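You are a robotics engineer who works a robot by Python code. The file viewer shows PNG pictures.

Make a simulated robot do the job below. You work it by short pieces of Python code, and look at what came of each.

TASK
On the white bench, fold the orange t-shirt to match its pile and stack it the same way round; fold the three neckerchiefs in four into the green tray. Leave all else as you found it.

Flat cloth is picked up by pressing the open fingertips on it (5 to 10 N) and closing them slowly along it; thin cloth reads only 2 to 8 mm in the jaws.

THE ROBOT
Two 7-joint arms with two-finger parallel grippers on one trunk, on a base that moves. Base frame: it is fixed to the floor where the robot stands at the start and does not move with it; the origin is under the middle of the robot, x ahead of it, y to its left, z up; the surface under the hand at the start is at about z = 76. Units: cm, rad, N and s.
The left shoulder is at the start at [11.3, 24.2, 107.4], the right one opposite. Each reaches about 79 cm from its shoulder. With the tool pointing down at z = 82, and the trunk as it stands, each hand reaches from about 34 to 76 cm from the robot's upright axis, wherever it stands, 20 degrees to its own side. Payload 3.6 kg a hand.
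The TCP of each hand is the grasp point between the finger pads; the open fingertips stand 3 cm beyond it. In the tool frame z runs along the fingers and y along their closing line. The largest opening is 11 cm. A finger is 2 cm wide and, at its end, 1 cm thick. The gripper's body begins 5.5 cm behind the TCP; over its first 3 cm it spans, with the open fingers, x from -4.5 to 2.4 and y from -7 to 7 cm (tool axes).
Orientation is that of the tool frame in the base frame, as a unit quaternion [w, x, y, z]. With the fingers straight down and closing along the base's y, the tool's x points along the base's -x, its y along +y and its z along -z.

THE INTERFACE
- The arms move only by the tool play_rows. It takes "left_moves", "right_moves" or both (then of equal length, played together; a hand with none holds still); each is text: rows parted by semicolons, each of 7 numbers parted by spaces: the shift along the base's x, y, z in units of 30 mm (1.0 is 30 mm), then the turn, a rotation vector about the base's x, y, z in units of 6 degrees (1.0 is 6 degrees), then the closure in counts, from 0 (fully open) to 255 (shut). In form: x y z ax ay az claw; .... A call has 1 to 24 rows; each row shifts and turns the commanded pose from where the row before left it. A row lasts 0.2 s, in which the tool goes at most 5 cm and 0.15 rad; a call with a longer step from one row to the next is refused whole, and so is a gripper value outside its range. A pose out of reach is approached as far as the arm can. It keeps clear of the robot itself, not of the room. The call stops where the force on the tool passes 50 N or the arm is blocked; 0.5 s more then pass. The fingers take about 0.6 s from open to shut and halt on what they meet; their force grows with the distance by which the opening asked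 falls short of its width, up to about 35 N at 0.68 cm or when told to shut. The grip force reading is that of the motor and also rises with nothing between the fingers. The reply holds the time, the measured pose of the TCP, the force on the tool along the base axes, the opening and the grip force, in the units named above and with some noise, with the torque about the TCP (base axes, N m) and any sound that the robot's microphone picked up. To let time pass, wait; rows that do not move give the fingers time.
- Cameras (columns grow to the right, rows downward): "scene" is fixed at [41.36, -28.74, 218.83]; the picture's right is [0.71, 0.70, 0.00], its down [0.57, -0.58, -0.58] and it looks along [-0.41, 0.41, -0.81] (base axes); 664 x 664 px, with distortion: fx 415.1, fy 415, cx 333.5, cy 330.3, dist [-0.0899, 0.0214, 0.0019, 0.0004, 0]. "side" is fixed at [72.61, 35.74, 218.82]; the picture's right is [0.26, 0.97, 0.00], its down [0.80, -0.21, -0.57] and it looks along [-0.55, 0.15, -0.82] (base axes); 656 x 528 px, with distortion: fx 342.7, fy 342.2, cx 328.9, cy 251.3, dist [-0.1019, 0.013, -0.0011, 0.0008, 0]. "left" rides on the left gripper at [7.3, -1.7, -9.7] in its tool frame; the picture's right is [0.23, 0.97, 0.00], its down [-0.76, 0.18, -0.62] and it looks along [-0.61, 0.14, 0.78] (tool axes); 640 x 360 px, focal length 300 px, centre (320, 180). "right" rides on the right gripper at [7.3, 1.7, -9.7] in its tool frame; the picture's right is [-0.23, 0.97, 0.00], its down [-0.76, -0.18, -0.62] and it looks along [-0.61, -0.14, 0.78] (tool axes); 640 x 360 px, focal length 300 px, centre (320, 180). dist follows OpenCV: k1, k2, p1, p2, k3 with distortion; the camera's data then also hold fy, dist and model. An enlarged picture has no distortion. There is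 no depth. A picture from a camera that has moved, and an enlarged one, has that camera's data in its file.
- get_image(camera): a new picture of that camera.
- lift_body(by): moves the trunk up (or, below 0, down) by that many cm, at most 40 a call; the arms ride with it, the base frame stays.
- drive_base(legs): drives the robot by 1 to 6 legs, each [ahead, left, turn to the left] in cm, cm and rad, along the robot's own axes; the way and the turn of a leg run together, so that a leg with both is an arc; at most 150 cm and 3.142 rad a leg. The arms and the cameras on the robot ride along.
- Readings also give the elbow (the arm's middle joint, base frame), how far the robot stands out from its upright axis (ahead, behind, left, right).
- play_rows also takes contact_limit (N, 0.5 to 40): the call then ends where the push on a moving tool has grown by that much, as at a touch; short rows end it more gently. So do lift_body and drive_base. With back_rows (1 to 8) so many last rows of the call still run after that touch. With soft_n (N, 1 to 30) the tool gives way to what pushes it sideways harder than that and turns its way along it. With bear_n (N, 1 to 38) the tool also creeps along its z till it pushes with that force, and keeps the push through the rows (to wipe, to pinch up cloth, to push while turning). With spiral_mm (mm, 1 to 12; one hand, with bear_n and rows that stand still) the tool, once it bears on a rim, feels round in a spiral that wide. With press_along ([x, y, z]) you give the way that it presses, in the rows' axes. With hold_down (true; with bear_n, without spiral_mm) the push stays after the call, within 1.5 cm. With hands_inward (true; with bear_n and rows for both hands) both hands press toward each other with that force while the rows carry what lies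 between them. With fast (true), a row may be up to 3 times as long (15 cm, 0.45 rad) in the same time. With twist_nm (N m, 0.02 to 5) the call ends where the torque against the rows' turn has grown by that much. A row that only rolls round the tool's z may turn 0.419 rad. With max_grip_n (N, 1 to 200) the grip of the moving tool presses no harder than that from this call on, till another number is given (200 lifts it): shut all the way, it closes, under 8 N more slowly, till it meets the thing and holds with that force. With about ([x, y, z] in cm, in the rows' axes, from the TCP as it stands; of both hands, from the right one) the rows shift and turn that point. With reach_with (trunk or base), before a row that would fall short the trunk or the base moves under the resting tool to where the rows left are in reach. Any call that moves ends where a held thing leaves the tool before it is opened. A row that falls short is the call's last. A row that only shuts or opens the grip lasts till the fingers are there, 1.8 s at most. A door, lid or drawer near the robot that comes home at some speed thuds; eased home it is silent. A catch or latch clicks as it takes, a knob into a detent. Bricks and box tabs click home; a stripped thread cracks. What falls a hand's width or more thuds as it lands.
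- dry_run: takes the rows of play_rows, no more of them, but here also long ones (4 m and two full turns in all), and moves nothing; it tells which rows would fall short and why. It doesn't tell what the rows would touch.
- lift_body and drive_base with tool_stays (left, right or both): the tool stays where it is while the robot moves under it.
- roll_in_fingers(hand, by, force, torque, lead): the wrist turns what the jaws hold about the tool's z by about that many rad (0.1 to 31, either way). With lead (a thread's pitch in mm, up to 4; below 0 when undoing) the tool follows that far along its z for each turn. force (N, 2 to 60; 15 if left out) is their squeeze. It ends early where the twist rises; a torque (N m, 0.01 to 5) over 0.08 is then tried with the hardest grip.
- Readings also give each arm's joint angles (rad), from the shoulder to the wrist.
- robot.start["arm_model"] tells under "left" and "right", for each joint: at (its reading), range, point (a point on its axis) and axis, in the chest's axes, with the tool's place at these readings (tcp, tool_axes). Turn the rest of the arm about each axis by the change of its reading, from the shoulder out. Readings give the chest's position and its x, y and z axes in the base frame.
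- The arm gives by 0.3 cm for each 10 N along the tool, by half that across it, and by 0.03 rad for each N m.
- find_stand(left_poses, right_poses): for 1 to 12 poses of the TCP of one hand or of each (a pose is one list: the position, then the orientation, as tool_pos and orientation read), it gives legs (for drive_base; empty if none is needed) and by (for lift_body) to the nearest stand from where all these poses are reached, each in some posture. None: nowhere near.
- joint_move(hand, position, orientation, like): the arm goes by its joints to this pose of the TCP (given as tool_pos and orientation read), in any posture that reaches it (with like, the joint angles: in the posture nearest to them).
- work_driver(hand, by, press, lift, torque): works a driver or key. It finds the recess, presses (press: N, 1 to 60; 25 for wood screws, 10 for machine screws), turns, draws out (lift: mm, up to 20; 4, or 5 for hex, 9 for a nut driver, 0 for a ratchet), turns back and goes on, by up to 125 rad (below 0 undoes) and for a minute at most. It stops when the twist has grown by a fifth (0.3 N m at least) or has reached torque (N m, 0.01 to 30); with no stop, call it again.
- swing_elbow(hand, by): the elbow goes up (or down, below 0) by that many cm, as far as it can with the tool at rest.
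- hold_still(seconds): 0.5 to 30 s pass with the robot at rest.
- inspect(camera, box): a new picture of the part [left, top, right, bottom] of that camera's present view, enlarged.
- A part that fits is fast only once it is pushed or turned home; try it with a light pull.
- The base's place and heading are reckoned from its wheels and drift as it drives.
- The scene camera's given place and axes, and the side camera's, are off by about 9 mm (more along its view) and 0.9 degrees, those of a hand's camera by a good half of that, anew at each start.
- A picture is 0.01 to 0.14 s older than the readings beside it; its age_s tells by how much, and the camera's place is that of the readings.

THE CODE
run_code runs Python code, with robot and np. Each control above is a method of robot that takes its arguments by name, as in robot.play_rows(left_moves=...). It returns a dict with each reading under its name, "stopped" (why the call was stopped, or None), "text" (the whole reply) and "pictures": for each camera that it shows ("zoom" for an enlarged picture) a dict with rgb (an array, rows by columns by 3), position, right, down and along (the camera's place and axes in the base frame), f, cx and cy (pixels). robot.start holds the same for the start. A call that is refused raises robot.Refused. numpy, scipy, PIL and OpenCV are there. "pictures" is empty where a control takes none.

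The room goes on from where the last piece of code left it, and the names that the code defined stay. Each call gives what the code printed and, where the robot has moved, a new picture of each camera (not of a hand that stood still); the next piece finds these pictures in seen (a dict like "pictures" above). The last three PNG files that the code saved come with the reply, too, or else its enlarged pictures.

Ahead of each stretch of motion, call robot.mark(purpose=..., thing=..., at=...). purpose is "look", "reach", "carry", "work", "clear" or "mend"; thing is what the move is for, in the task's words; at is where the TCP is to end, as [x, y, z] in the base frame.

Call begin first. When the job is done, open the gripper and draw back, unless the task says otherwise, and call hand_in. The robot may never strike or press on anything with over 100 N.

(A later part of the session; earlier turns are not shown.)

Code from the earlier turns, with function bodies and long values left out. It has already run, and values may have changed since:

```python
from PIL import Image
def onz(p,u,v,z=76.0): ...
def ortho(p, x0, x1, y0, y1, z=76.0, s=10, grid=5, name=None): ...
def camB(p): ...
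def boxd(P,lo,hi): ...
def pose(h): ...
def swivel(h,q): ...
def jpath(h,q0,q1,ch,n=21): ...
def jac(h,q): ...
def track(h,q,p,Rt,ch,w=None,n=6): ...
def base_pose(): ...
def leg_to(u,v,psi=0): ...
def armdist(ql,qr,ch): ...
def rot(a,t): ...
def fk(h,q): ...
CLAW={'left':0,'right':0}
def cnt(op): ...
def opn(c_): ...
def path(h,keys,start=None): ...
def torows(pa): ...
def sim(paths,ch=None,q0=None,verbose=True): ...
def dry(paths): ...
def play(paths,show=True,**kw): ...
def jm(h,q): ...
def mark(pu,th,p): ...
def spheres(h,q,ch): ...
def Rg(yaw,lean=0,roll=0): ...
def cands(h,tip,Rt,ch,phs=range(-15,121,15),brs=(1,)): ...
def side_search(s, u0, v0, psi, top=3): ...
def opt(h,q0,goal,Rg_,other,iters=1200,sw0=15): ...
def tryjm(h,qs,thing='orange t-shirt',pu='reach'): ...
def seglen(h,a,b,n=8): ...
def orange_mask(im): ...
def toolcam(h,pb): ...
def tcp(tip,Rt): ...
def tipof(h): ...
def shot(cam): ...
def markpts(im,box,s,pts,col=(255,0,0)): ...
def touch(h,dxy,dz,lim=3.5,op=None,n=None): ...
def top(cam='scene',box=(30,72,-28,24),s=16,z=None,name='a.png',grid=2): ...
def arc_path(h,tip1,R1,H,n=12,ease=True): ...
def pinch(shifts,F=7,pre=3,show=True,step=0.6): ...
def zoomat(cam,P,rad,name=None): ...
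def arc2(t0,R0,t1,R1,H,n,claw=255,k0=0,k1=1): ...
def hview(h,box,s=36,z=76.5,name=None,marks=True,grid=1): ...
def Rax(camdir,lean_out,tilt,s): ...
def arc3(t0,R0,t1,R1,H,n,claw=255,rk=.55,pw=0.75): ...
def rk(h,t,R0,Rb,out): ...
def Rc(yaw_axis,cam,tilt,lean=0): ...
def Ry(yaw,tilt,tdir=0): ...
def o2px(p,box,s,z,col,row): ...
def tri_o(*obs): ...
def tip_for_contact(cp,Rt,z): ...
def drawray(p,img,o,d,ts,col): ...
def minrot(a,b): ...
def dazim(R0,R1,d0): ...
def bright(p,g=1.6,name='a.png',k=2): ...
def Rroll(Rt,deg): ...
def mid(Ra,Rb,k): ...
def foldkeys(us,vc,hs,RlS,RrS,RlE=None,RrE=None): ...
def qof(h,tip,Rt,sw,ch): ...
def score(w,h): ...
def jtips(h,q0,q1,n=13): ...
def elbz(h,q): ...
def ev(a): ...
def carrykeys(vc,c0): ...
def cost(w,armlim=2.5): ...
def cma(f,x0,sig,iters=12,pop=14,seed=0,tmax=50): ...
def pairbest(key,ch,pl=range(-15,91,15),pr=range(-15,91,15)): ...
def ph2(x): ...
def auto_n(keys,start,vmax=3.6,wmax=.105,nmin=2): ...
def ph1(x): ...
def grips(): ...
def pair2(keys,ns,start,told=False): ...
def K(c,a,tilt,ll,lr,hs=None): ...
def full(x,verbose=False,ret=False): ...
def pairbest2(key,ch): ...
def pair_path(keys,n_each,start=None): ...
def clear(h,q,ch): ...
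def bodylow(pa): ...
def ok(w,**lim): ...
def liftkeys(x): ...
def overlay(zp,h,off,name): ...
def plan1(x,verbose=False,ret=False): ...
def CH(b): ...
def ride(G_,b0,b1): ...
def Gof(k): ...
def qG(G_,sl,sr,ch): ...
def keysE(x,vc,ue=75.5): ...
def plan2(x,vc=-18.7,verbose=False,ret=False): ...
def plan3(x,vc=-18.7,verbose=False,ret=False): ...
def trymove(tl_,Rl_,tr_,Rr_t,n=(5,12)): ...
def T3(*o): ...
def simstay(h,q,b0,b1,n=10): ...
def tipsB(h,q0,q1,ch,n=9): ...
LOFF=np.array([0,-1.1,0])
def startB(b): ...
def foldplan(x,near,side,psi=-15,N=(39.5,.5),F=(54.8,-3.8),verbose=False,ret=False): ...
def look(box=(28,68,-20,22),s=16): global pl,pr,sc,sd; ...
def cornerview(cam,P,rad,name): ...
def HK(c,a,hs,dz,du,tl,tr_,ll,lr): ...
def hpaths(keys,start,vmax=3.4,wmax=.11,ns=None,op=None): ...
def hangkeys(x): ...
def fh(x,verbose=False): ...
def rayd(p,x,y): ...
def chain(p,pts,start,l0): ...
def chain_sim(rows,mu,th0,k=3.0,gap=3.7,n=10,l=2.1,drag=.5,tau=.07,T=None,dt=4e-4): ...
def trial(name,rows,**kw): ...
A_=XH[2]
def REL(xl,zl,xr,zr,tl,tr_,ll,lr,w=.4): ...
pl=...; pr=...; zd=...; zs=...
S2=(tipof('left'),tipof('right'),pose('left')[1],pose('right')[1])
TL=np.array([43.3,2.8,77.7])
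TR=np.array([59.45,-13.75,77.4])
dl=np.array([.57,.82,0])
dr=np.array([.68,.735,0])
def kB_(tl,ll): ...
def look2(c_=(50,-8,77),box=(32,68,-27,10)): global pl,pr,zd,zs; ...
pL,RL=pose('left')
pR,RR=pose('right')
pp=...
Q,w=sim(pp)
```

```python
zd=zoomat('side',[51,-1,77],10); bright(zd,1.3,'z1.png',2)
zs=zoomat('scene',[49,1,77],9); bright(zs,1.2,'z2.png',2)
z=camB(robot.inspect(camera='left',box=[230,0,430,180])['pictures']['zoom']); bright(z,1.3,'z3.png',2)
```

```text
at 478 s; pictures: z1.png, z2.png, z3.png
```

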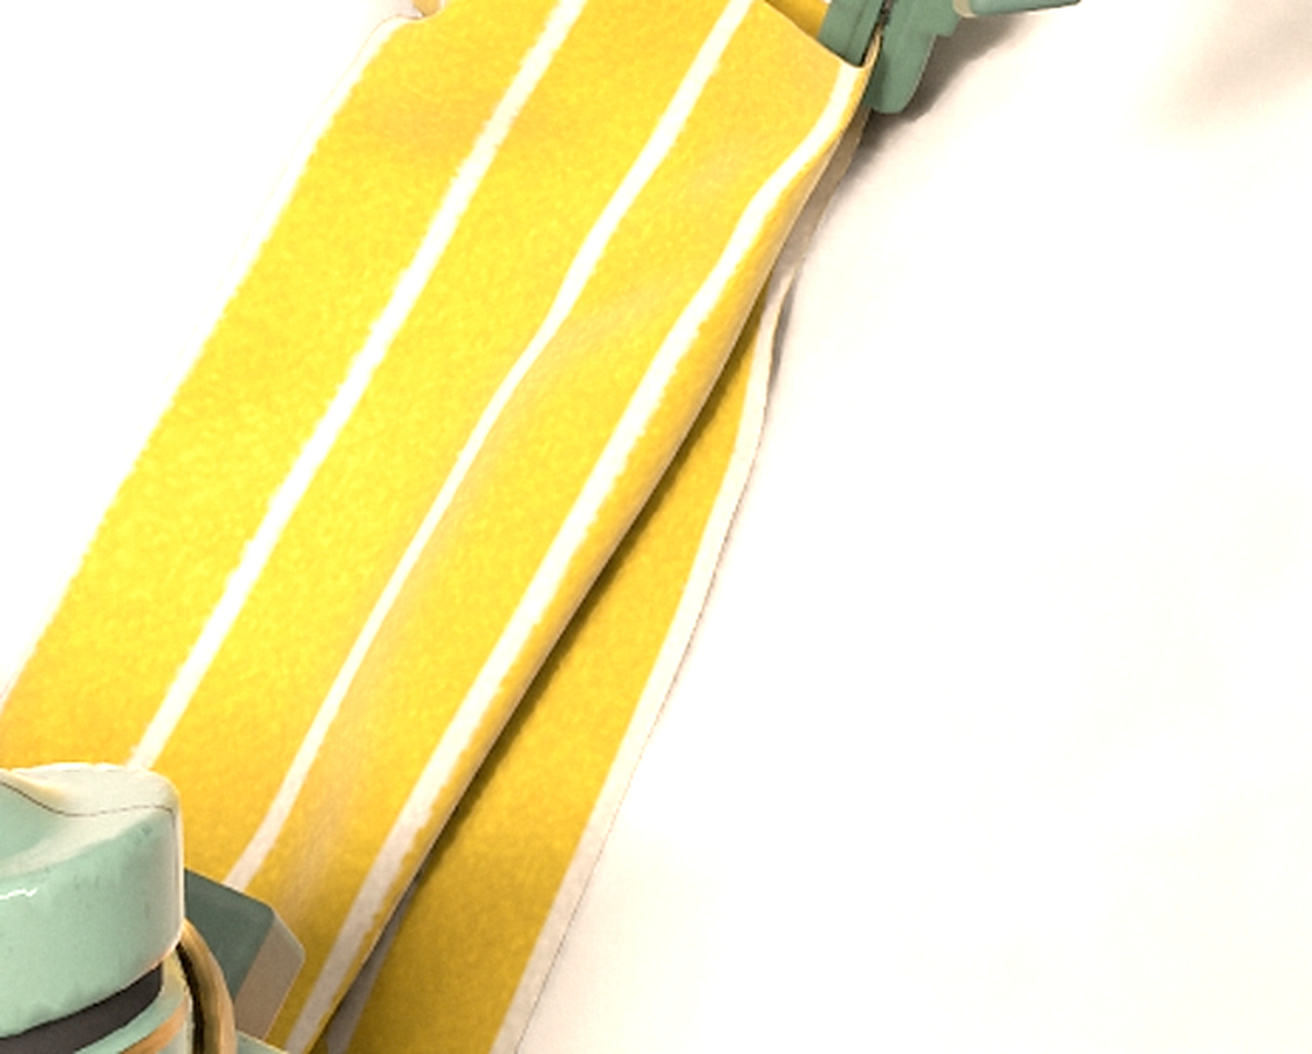

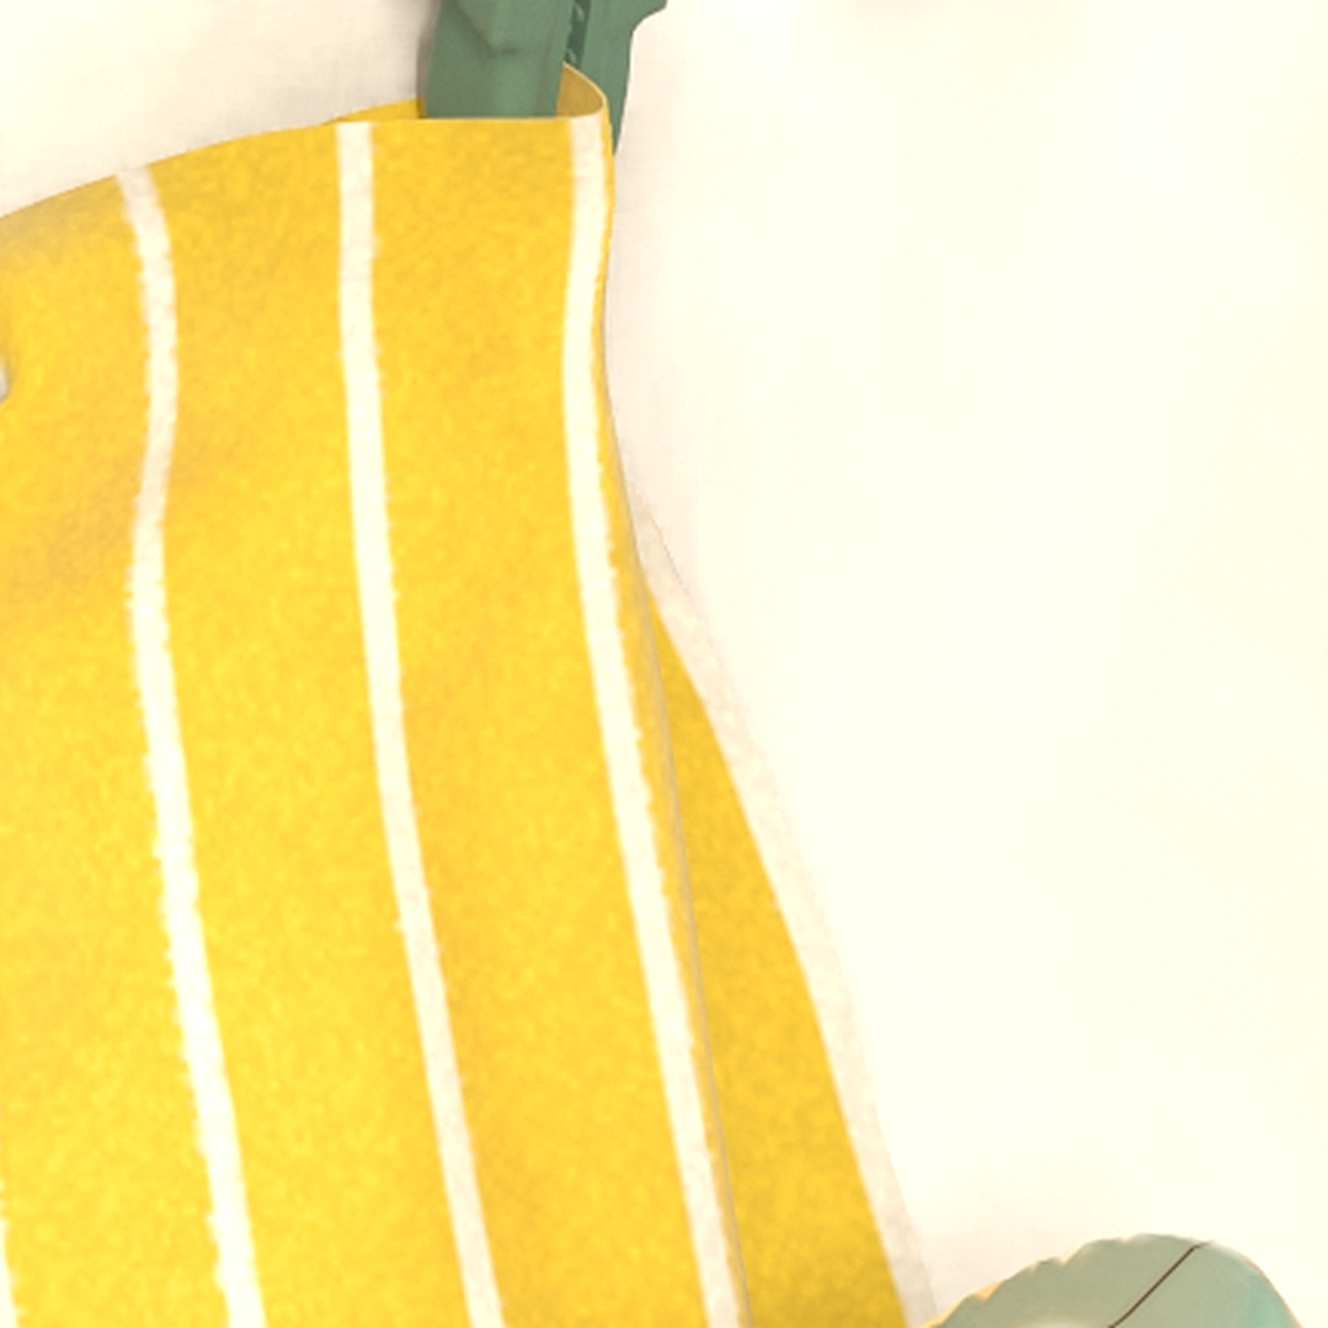

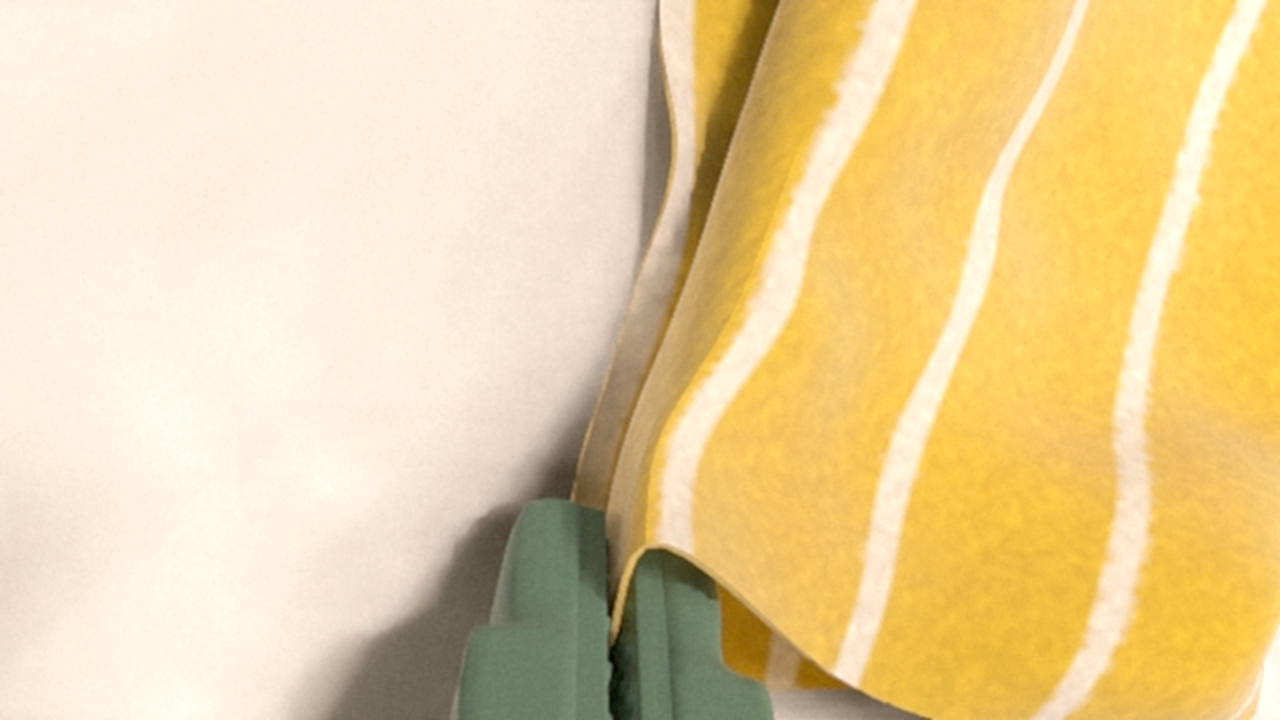

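```python
def bodytable(pa):
    X=np.array([[x_,y_,z_] for x_ in np.linspace(-4.5,2.4,4) for z_ in np.linspace(-5.5,-11,5) for y_ in np.linspace(-7,7,15)])
    return round(float(min(boxd(p+X@Rt.T,[33.2,-57,70],[89,21.4,76.5]).min() for p,Rt,_ in pa)),2)
pin=np.array([61.65,-11.4,76.5])
def hemfix(t,ll,a=48,zf=78.4):
    R1=Rc(a,-1,t*.35,(ll-35)/2); R2=Rc(a,-1,t+3,ll); R3=Rc(a,-1,t,ll)
    return path('left',[(4,tcp([44.4,4.0,81.8],R1),R1,None),(4,tcp([45.4,5.4,81],R2),R2,None),(3,tcp([44.65,5.1,zf],R3),R3,None)])
for t,ll in((35,-30),(42,-25),(48,-22),(42,-35)):
    pa=hemfix(t,ll); print(t,ll,'body',bodytable(pa)); sim({'left':pa})
print([round(float(np.linalg.norm(p+3*Rt[:,2]-LOFF-pin)),1) for p,Rt,_ in pa])
```

```text
35 -30 body 2.11
sim 11 rows {'l.table': (4.43, 11), 'l.torso': (4.68, 11)}
    left [ 0.48  0.23 -1.29  1.69  0.14 -1.55 -2.36] sw 24
42 -25 body 1.56
sim 11 rows {'l.table': (3.63, 11), 'l.torso': (3.61, 11)}
    left [ 0.5   0.15 -1.35  1.61  0.13 -1.73 -2.28] sw 23
48 -22 body 0.87
sim 11 rows {'l.table': (2.74, 11), 'l.torso': (2.83, 11), 'l.turn': (-0.0, 8)}
    left [ 0.5   0.09 -1.39  1.52  0.09 -1.83 -2.22] sw 22
42 -35 body 0.59
sim 11 rows {'l.table': (2.94, 11), 'l.torso': (3.43, 11)}
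    left [ 0.43  0.25 -1.32  1.67 -0.09 -1.45 -2.37] sw 22
[24.6, 24.4, 24.4, 24.4, 24.5, 24.5, 24.5, 24.6, 24.6, 24.5, 24.5, 24.5]
at 478 s; pictures: none, as the robot has not moved
```

```python
pa=hemfix(42,-28); Q,w=sim({'left':pa}); print(bodytable(pa))
if ok(w):
    mark('mend','yellow neckerchief',pa[8][0]); r=play({'left':pa[:9]}); look2(); zd=zoomat('side',[52,-2,77],13); bright(zd,1.1,'z1.png',2)
```

```text
sim 11 rows {'l.table': (3.45, 11), 'l.torso': (3.55, 11)}
    left [ 0.48  0.18 -1.35  1.63  0.06 -1.65 -2.31] sw 23
1.28
   left joints allow a turn about the tool's z of : [1.745, -1.92]
l tcp [43.05  4.98 82.86] z [ 0.77  0.15 -0.62] y [-0.47 -0.53 -0.71] open 0.16 grip 35.4 F [ 0.77 -0.23 -0.3 ] 
    q [ 0.48  0.18 -1.32  1.69  0.06 -1.72 -2.34] elb [16. 28. 96.] torso 3.6
r tcp [ 60.01 -12.45  79.47] z [ 0.14 -0.09 -0.99] y [-0.69 -0.73 -0.03] open 2.54 grip 0.1 F [-0.13 -0.18  2.6 ] 
    q [ 0.94  0.36 -1.14  1.07  1.22 -1.59 -1.08] elb [ 36. -29. 106.] camarm 6.1
at 480 s; pictures: scene, left, side, o.png, h.png, z1.png
```

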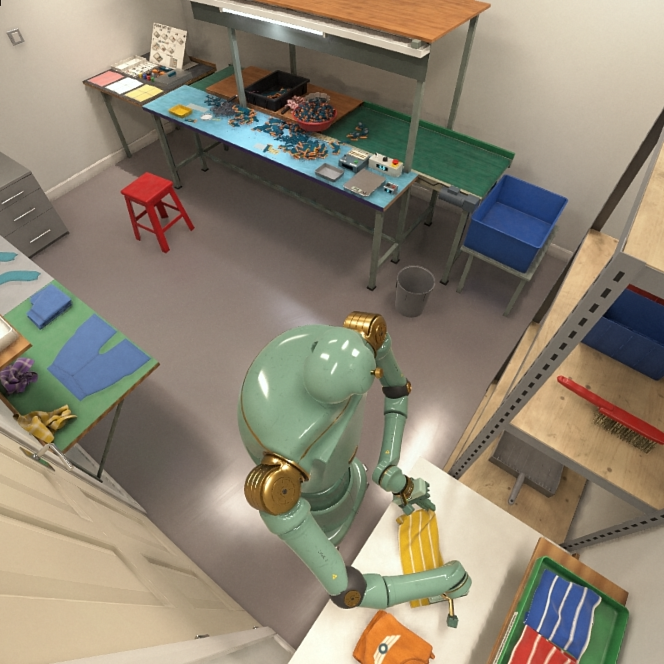

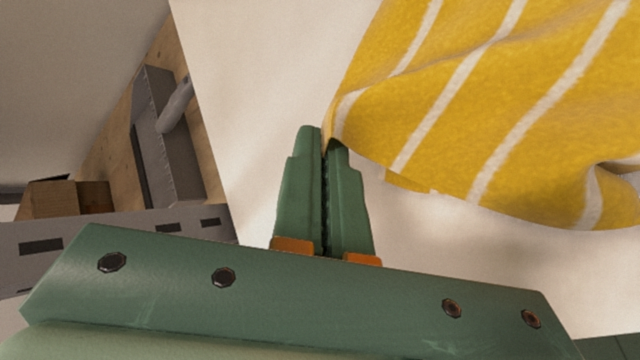

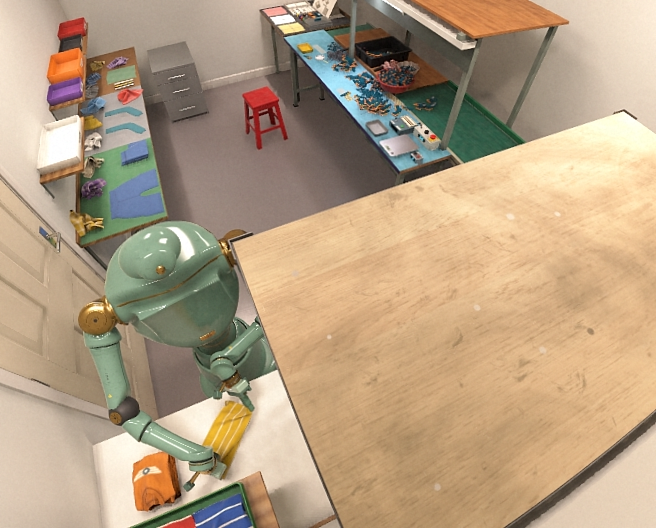

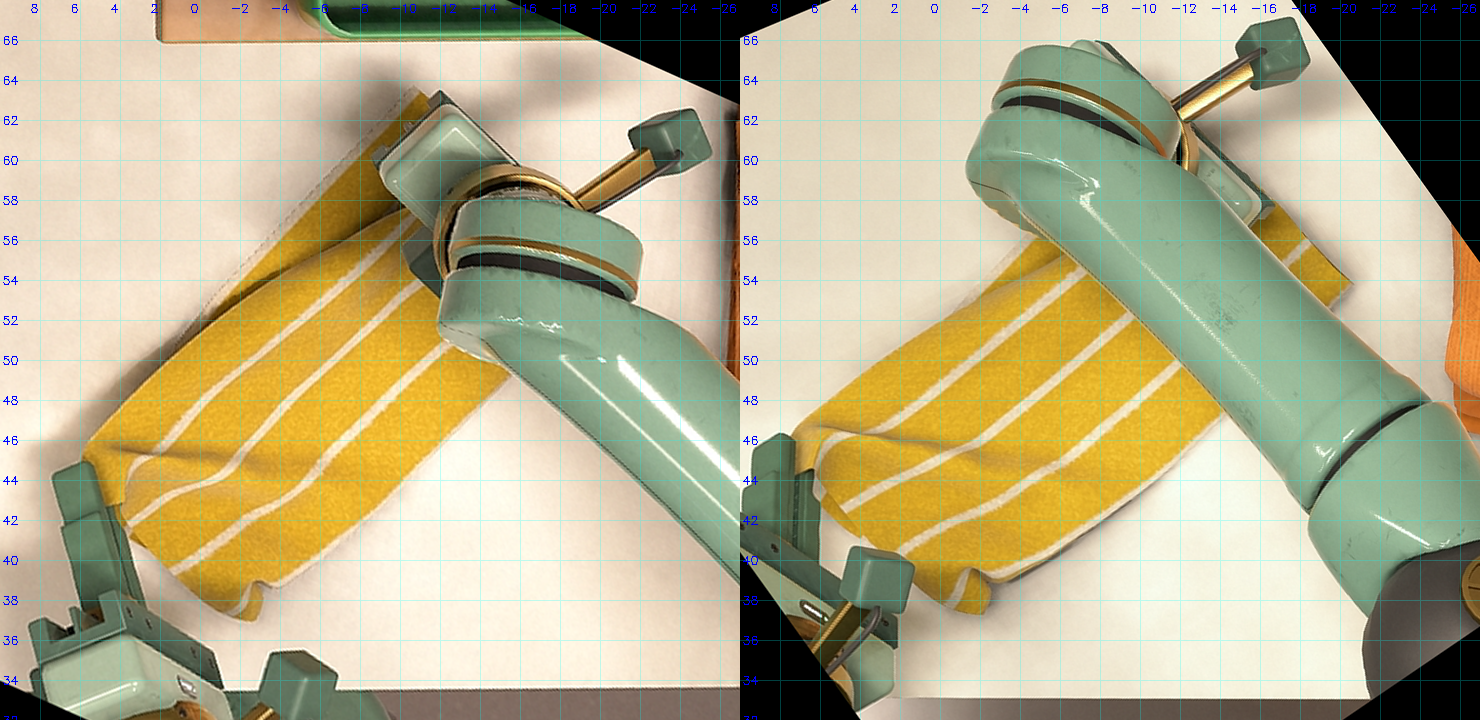

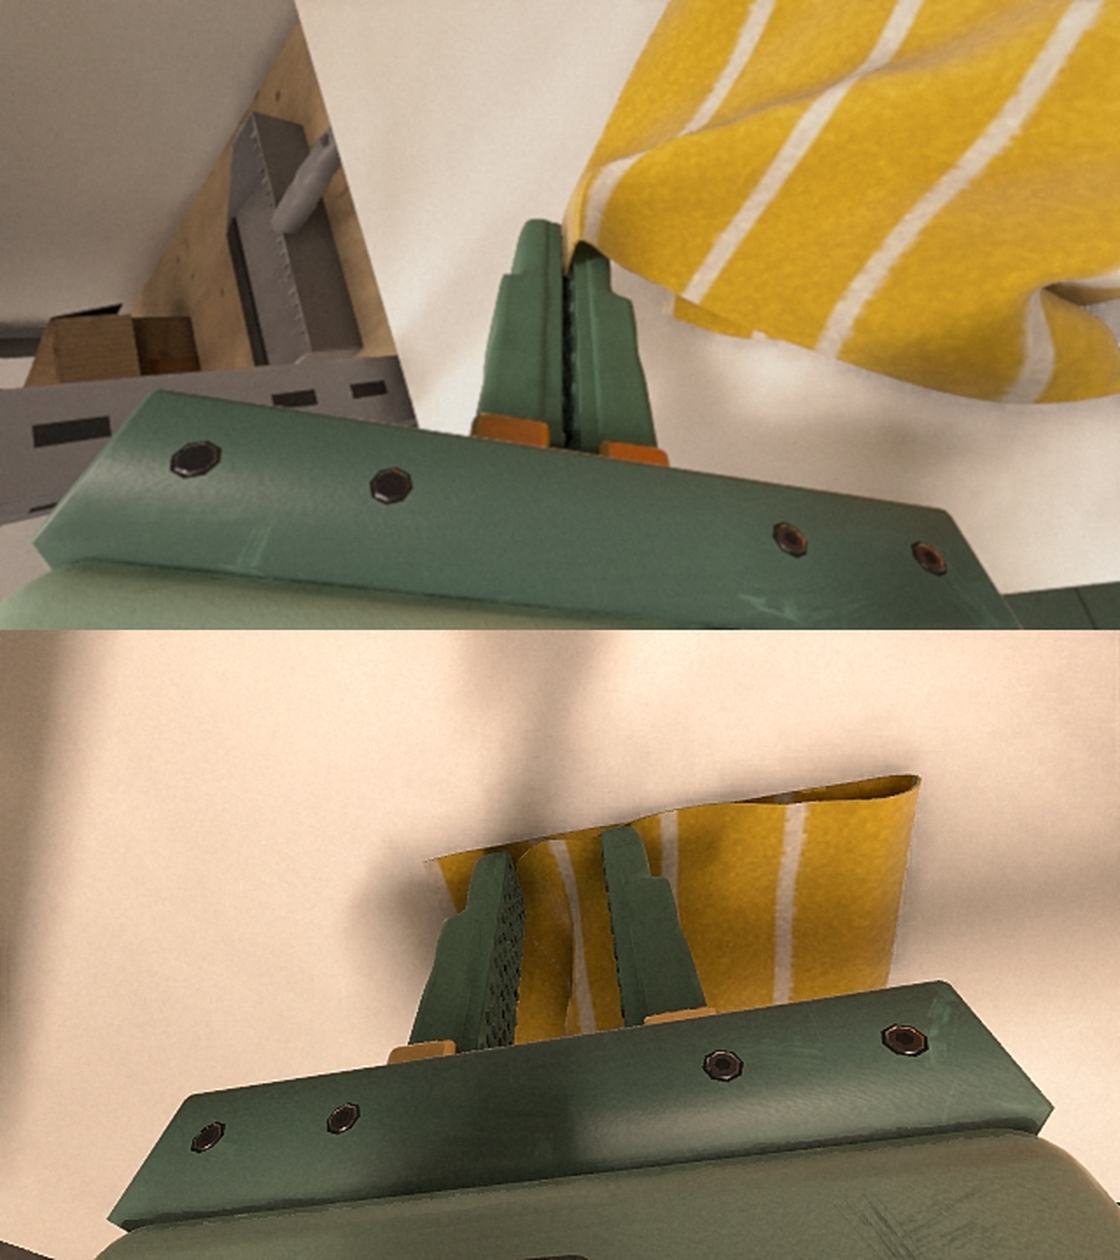

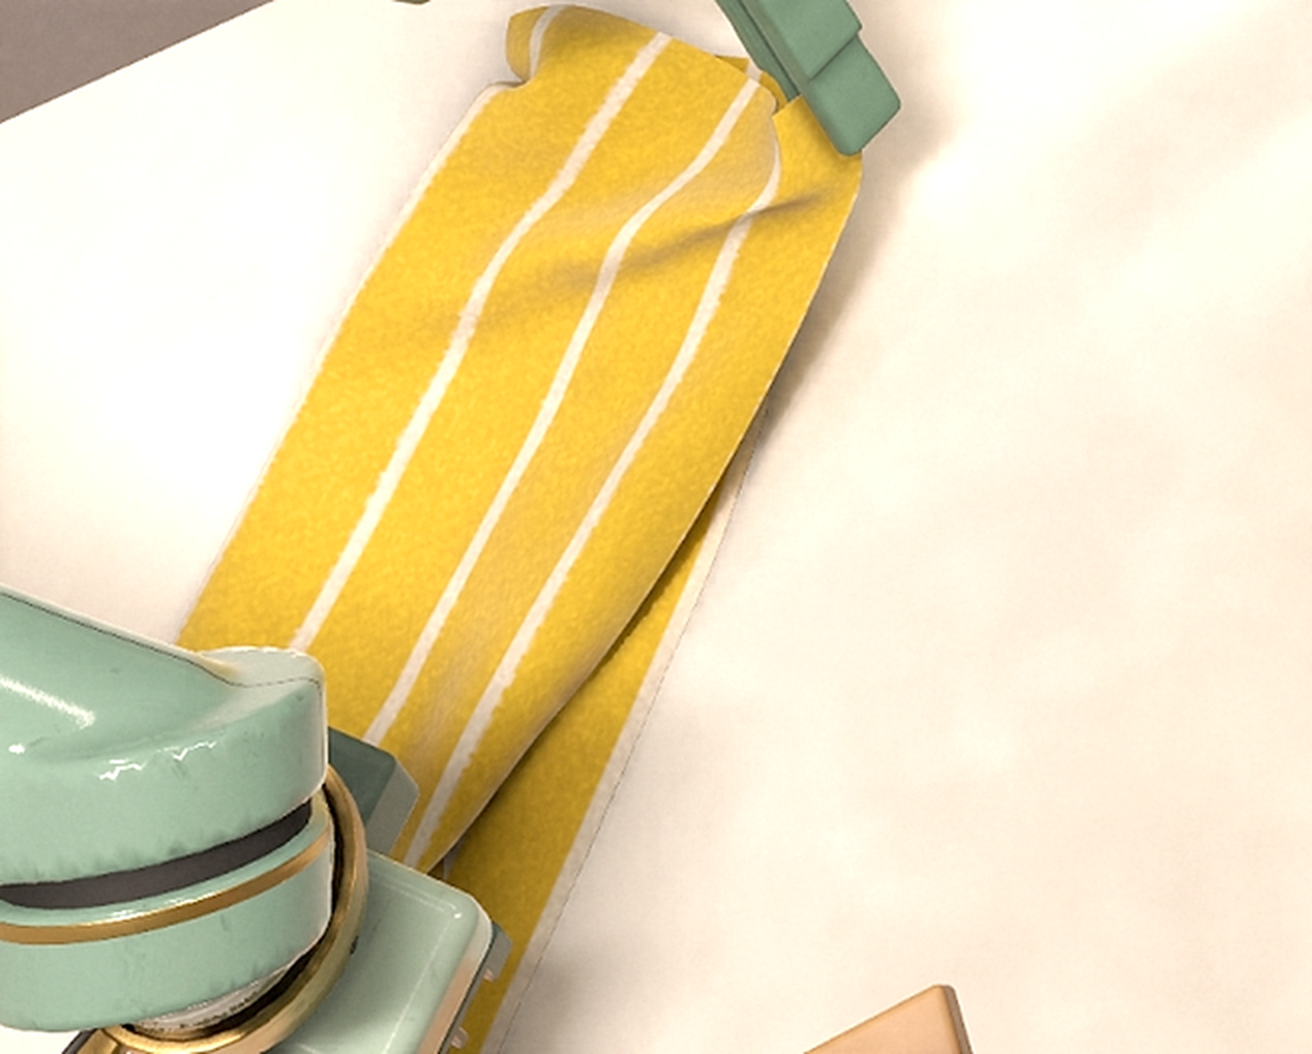

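```python
z=camB(robot.inspect(camera='right',box=[220,95,420,245])['pictures']['zoom']); bright(z,1.7,'z3.png',2)
```

```text
at 480 s; pictures: z3.png
```

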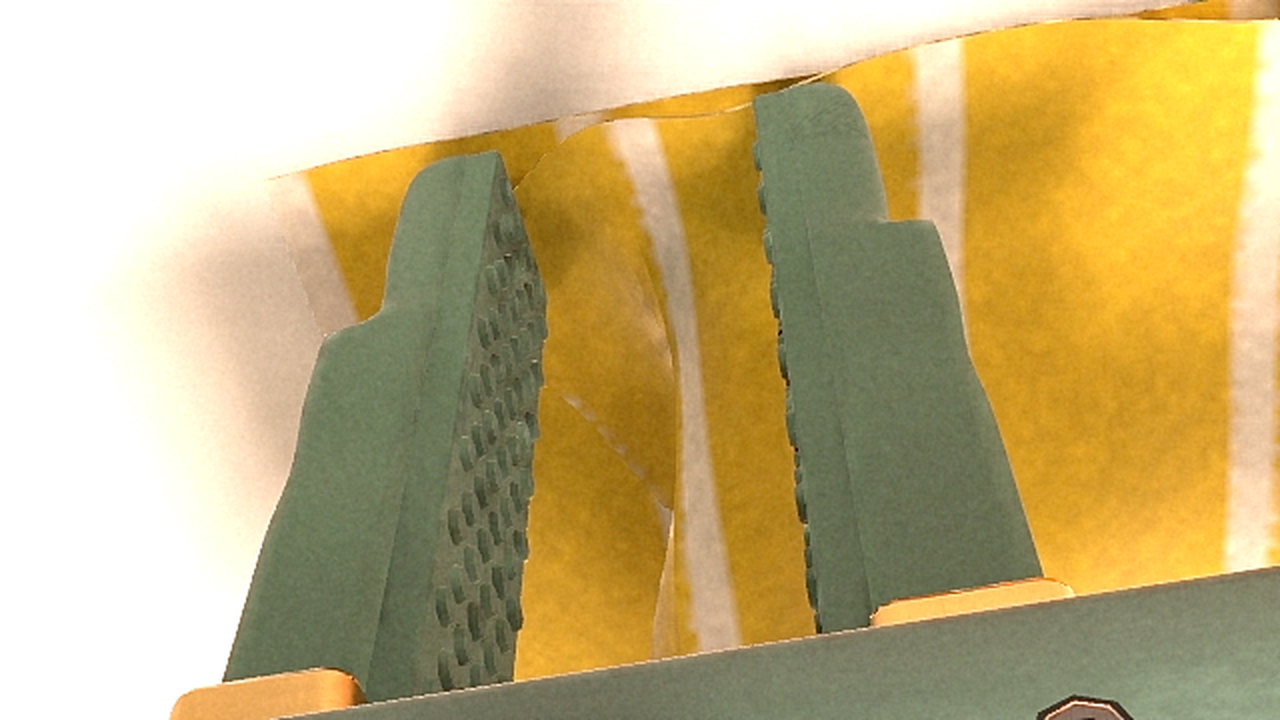

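```python
R2=pose('left')[1]; tgt=np.array([44.6,4.35,84.3]); print(np.linalg.norm(tgt-LOFF-pin))
pa=path('left',[(3,tcp(tgt,R2),R2,None)]); Q,w=sim({'left':pa})
if ok(w):
    mark('mend','yellow neckerchief',pa[-1][0]); r=play({'left':pa})
    zd=zoomat('side',[52,-2,77],13); bright(zd,1.1,'z1.png',2)
    z=camB(robot.inspect(camera='right',box=[220,95,420,245])['pictures']['zoom']); bright(z,1.7,'z3.png',2)
```

```text
25.208431129286883
sim 3 rows {'l.torso': (2.38, 3)}
    left [ 0.46  0.15 -1.28  1.78  0.09 -1.83 -2.37] sw 19
   left joints allow a turn about the tool's z of : [1.92, -1.745]
l tcp [42.36  3.92 86.2 ] z [ 0.77  0.15 -0.62] y [-0.47 -0.53 -0.71] open 0.16 grip 34.9 F [ 1.05 -0.37 -0.2 ] 
    q [ 0.46  0.15 -1.28  1.79  0.1  -1.83 -2.37] elb [16. 27. 96.] torso 2.4
r tcp [ 60.01 -12.46  79.47] z [ 0.14 -0.09 -0.99] y [-0.69 -0.73 -0.03] open 2.54 grip 0.1 F [-0.26  0.24  3.1 ] 
    q [ 0.94  0.36 -1.14  1.07  1.22 -1.59 -1.08] elb [ 36. -29. 106.] camarm 6.1
at 481 s; pictures: scene, left, side, z1.png, z3.png
```

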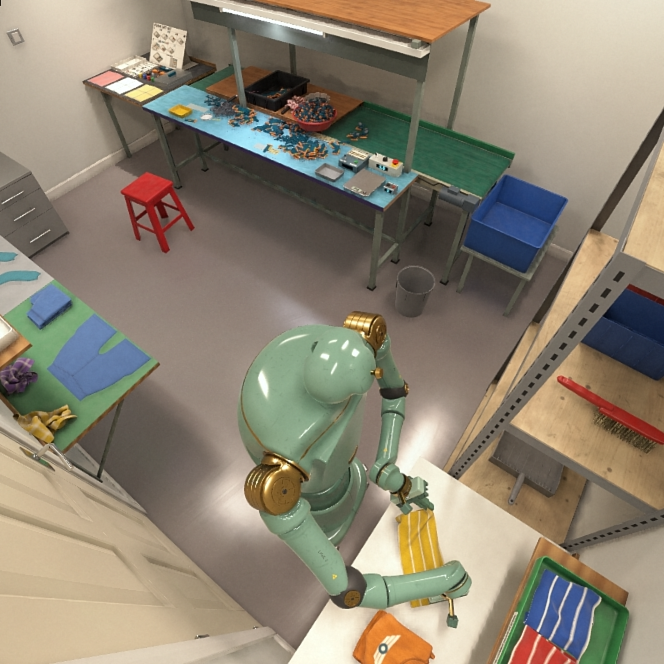

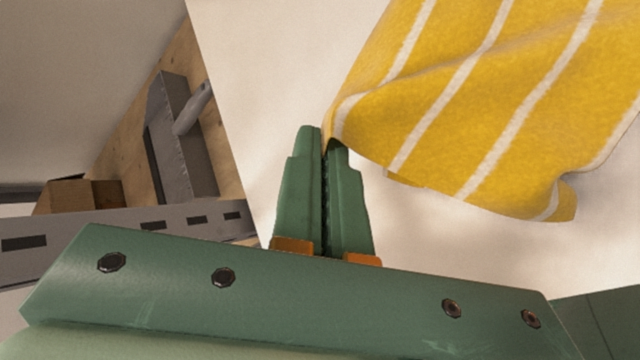

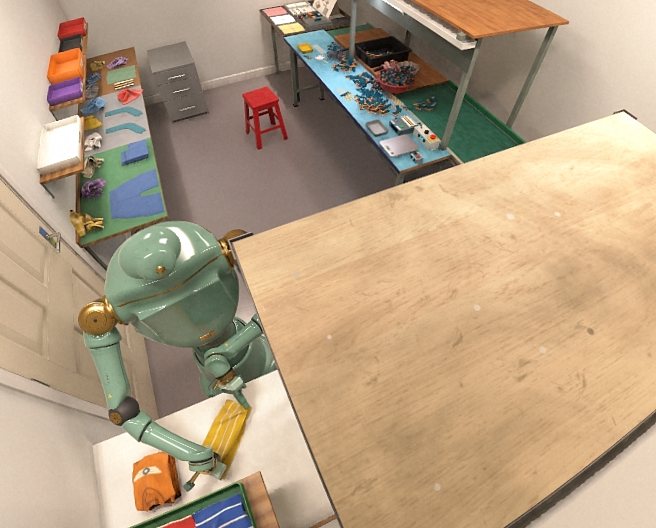

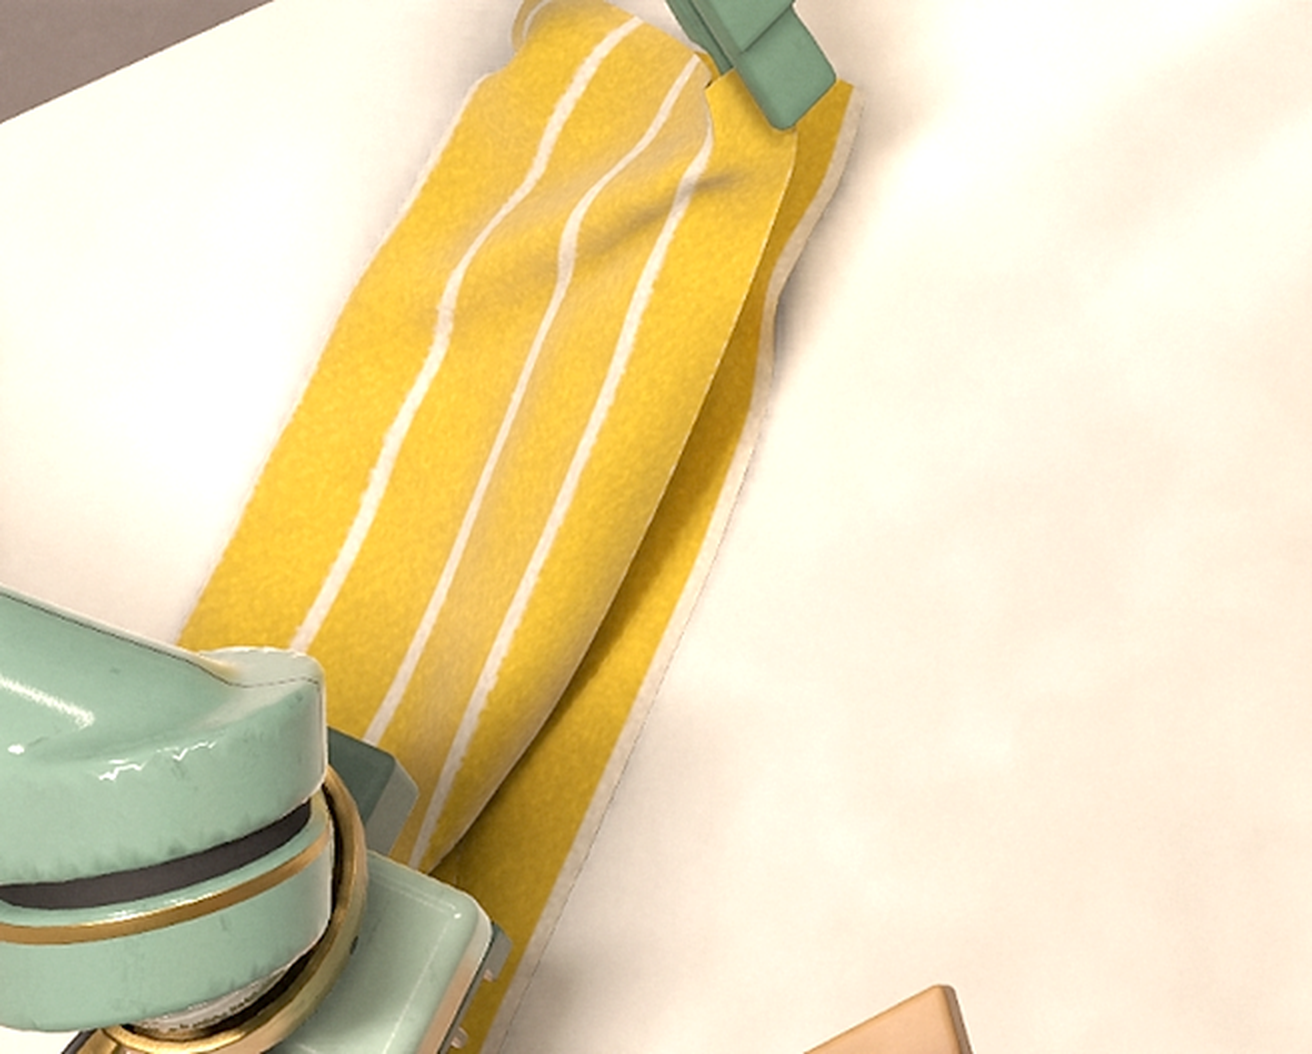

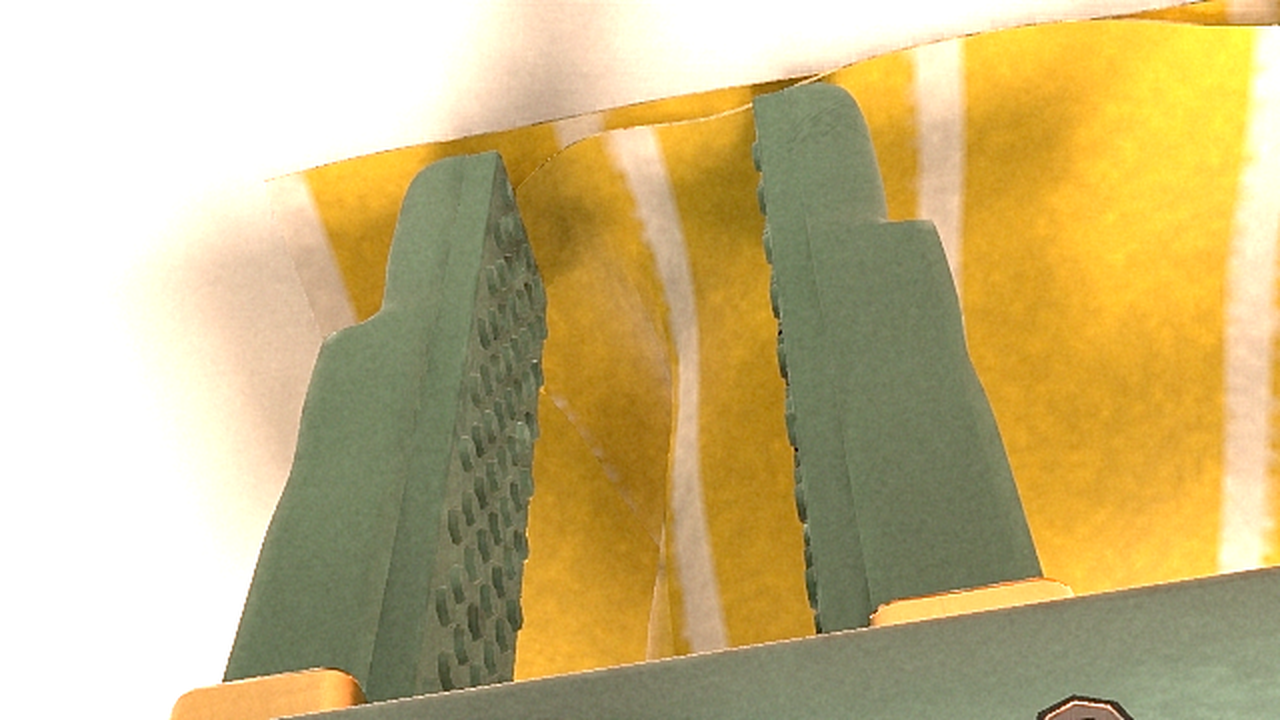

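```python
p0,R0=pose('right'); t0=tipof('right'); er=np.array([-.735,.68,0]); piv=t0+dr*1.9
pa=[(p0,R0,CLAW['right'])]
for ang,sh in((5,0),(10,0),(10,.4),(10,.8),(10,1.15)):
    Rr_=rot(er,np.radians(ang)); pa.append((piv+Rr_@(p0-piv)+sh*(-er*.85+dr*.55),Rr_@R0,CLAW['right']))
print('inner tip z',(pa[-1][0]+3*pa[-1][1][:,2]+pa[-1][1][:,1]*1.3)[2],'outer',(pa[-1][0]+3*pa[-1][1][:,2]-pa[-1][1][:,1]*1.9)[2]); Q,w=sim({'right':pa})
if ok(w):
    mark('mend','yellow neckerchief',pa[-1][0]); r=play({'right':pa},bear_n=2.5,press_along=[0,0,-1])
    zd=zoomat('side',[52,-2,77],13); bright(zd,1.1,'z1.png',2)
    z=camB(robot.inspect(camera='right',box=[220,95,420,245])['pictures']['zoom']); bright(z,1.7,'z3.png',2)
```

```text
inner tip z 77.0326484899705 outer 76.56687956289467
sim 5 rows {}
    right [ 1.05  0.16 -1.15  0.7   1.28 -1.69 -1.2 ] sw 60
   right joints allow a turn about the tool's z of : [4.363, -1.745]
l tcp [42.29  3.91 86.12] z [ 0.77  0.14 -0.62] y [-0.47 -0.53 -0.71] open 0.16 grip 34.6 F [ 0.97 -0.26 -0.3 ] 
    q [ 0.46  0.15 -1.28  1.79  0.09 -1.83 -2.37] elb [16. 27. 96.] torso 2.4
r tcp [ 61.4  -12.32  79.68] z [ 0.03 -0.21 -0.98] y [-0.68 -0.72  0.14] open 2.54 grip 0.0 F [-0.3   0.05  2.  ] 
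    q [ 1.04  0.18 -1.15  0.73  1.27 -1.7  -1.19] elb [ 38. -23. 108.] camarm 6.3
at 483 s; pictures: scene, right, side, z1.png, z3.png
```

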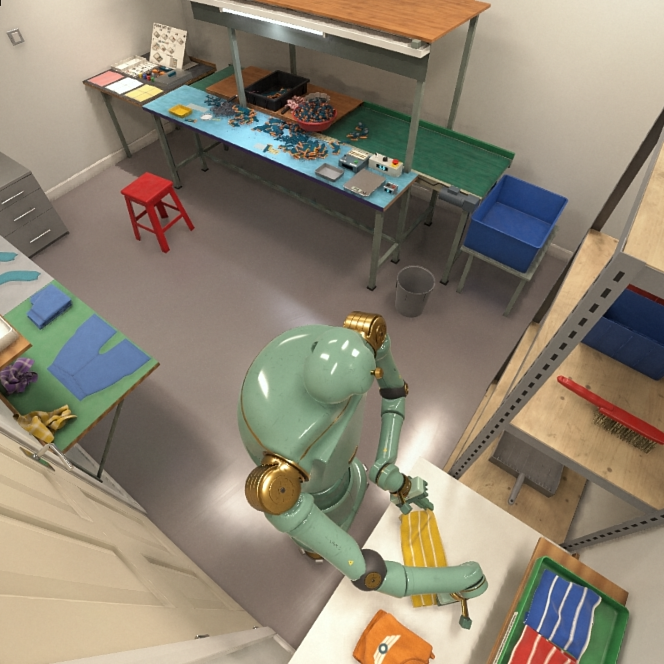

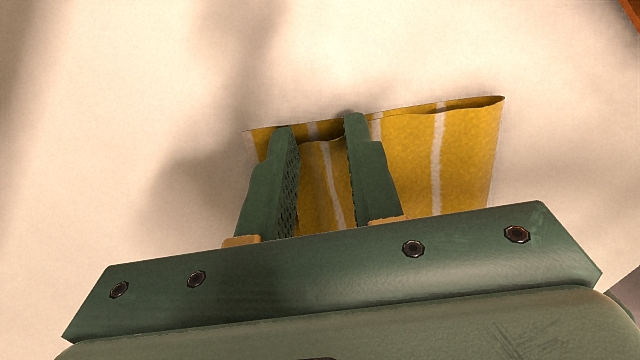

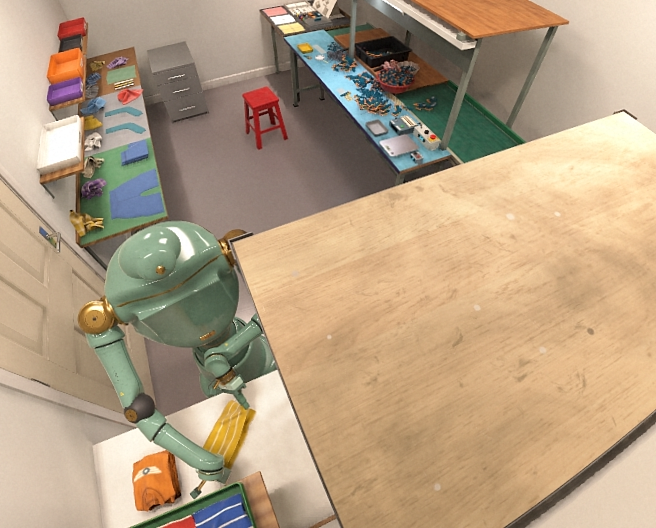

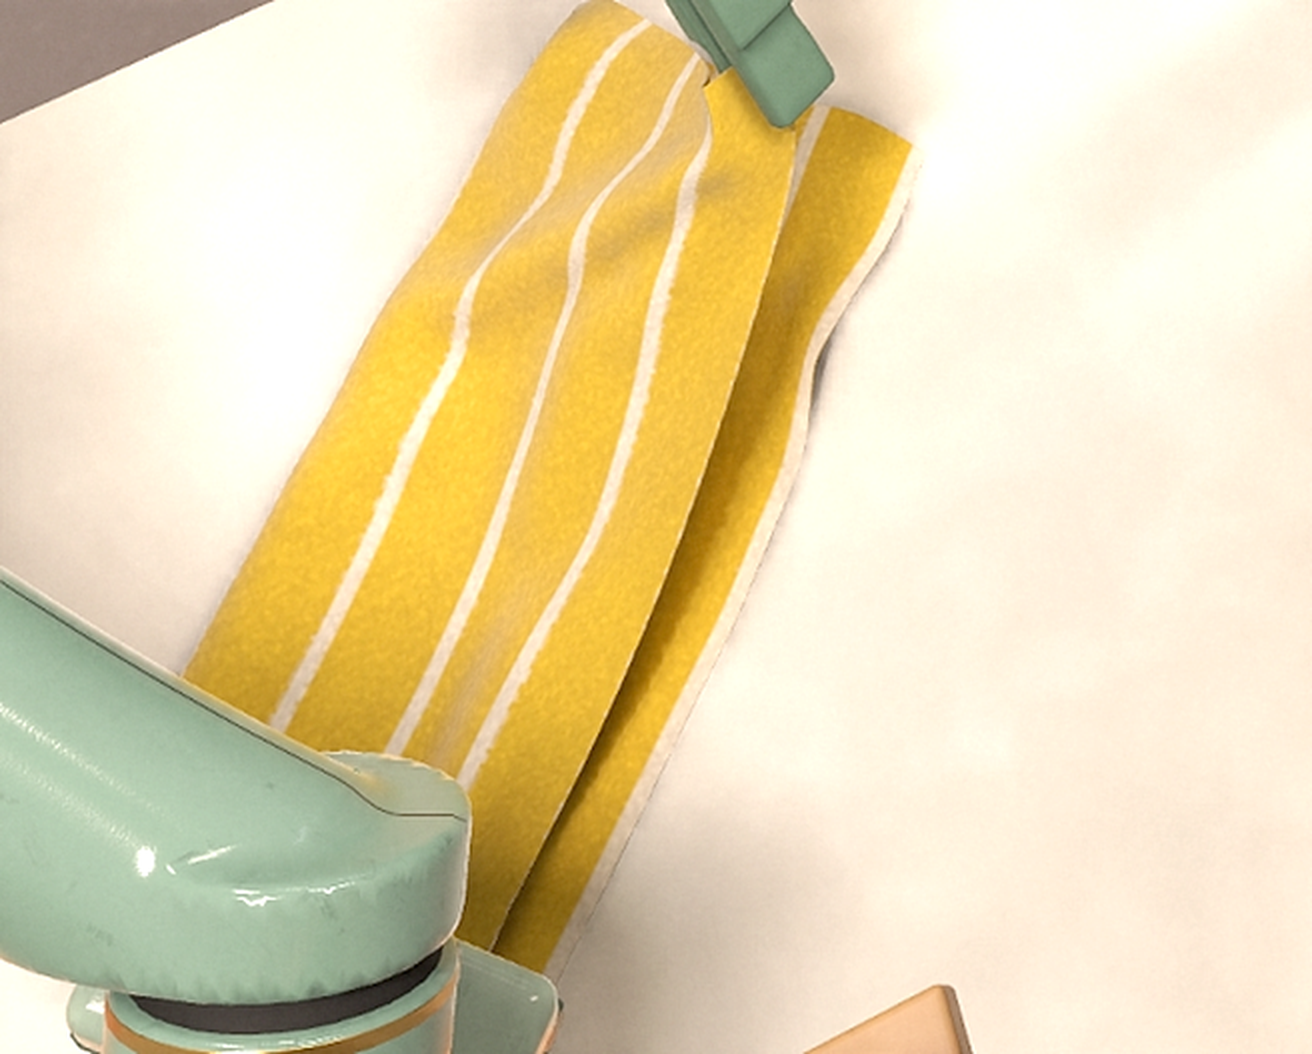

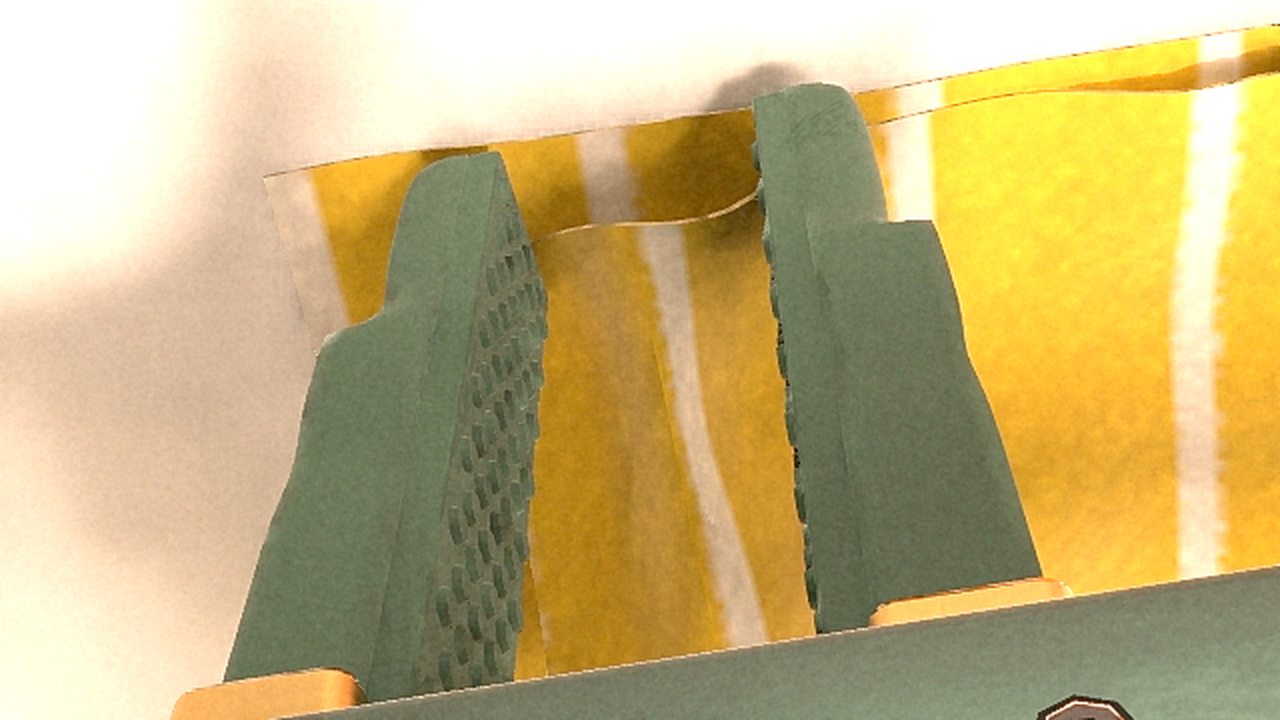

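```python
pts=[np.round(onz(zd,x/2,y/2,76.55),2) for x,y in[(925,148),(815,400),(740,580),(650,790),(565,960)]]; print(pts)
p0,R0=pose('right'); pin=tipof('right')-R0[:,1]*1.8; print('pin',pin,np.linalg.norm(tipof('left')-LOFF-pin),tipof('left'))
```

```text
[array([45.69,  7.73, 76.55]), array([50.83,  2.81, 76.55]), array([54.37, -0.45, 76.55]), array([58.28, -4.14, 76.55]), array([61.18, -7.3 , 76.55])]
pin [ 62.71 -11.66  76.5 ] 26.08755439167292 [44.6   4.34 84.25]
at 483 s; pictures: none, as the robot has not moved
```

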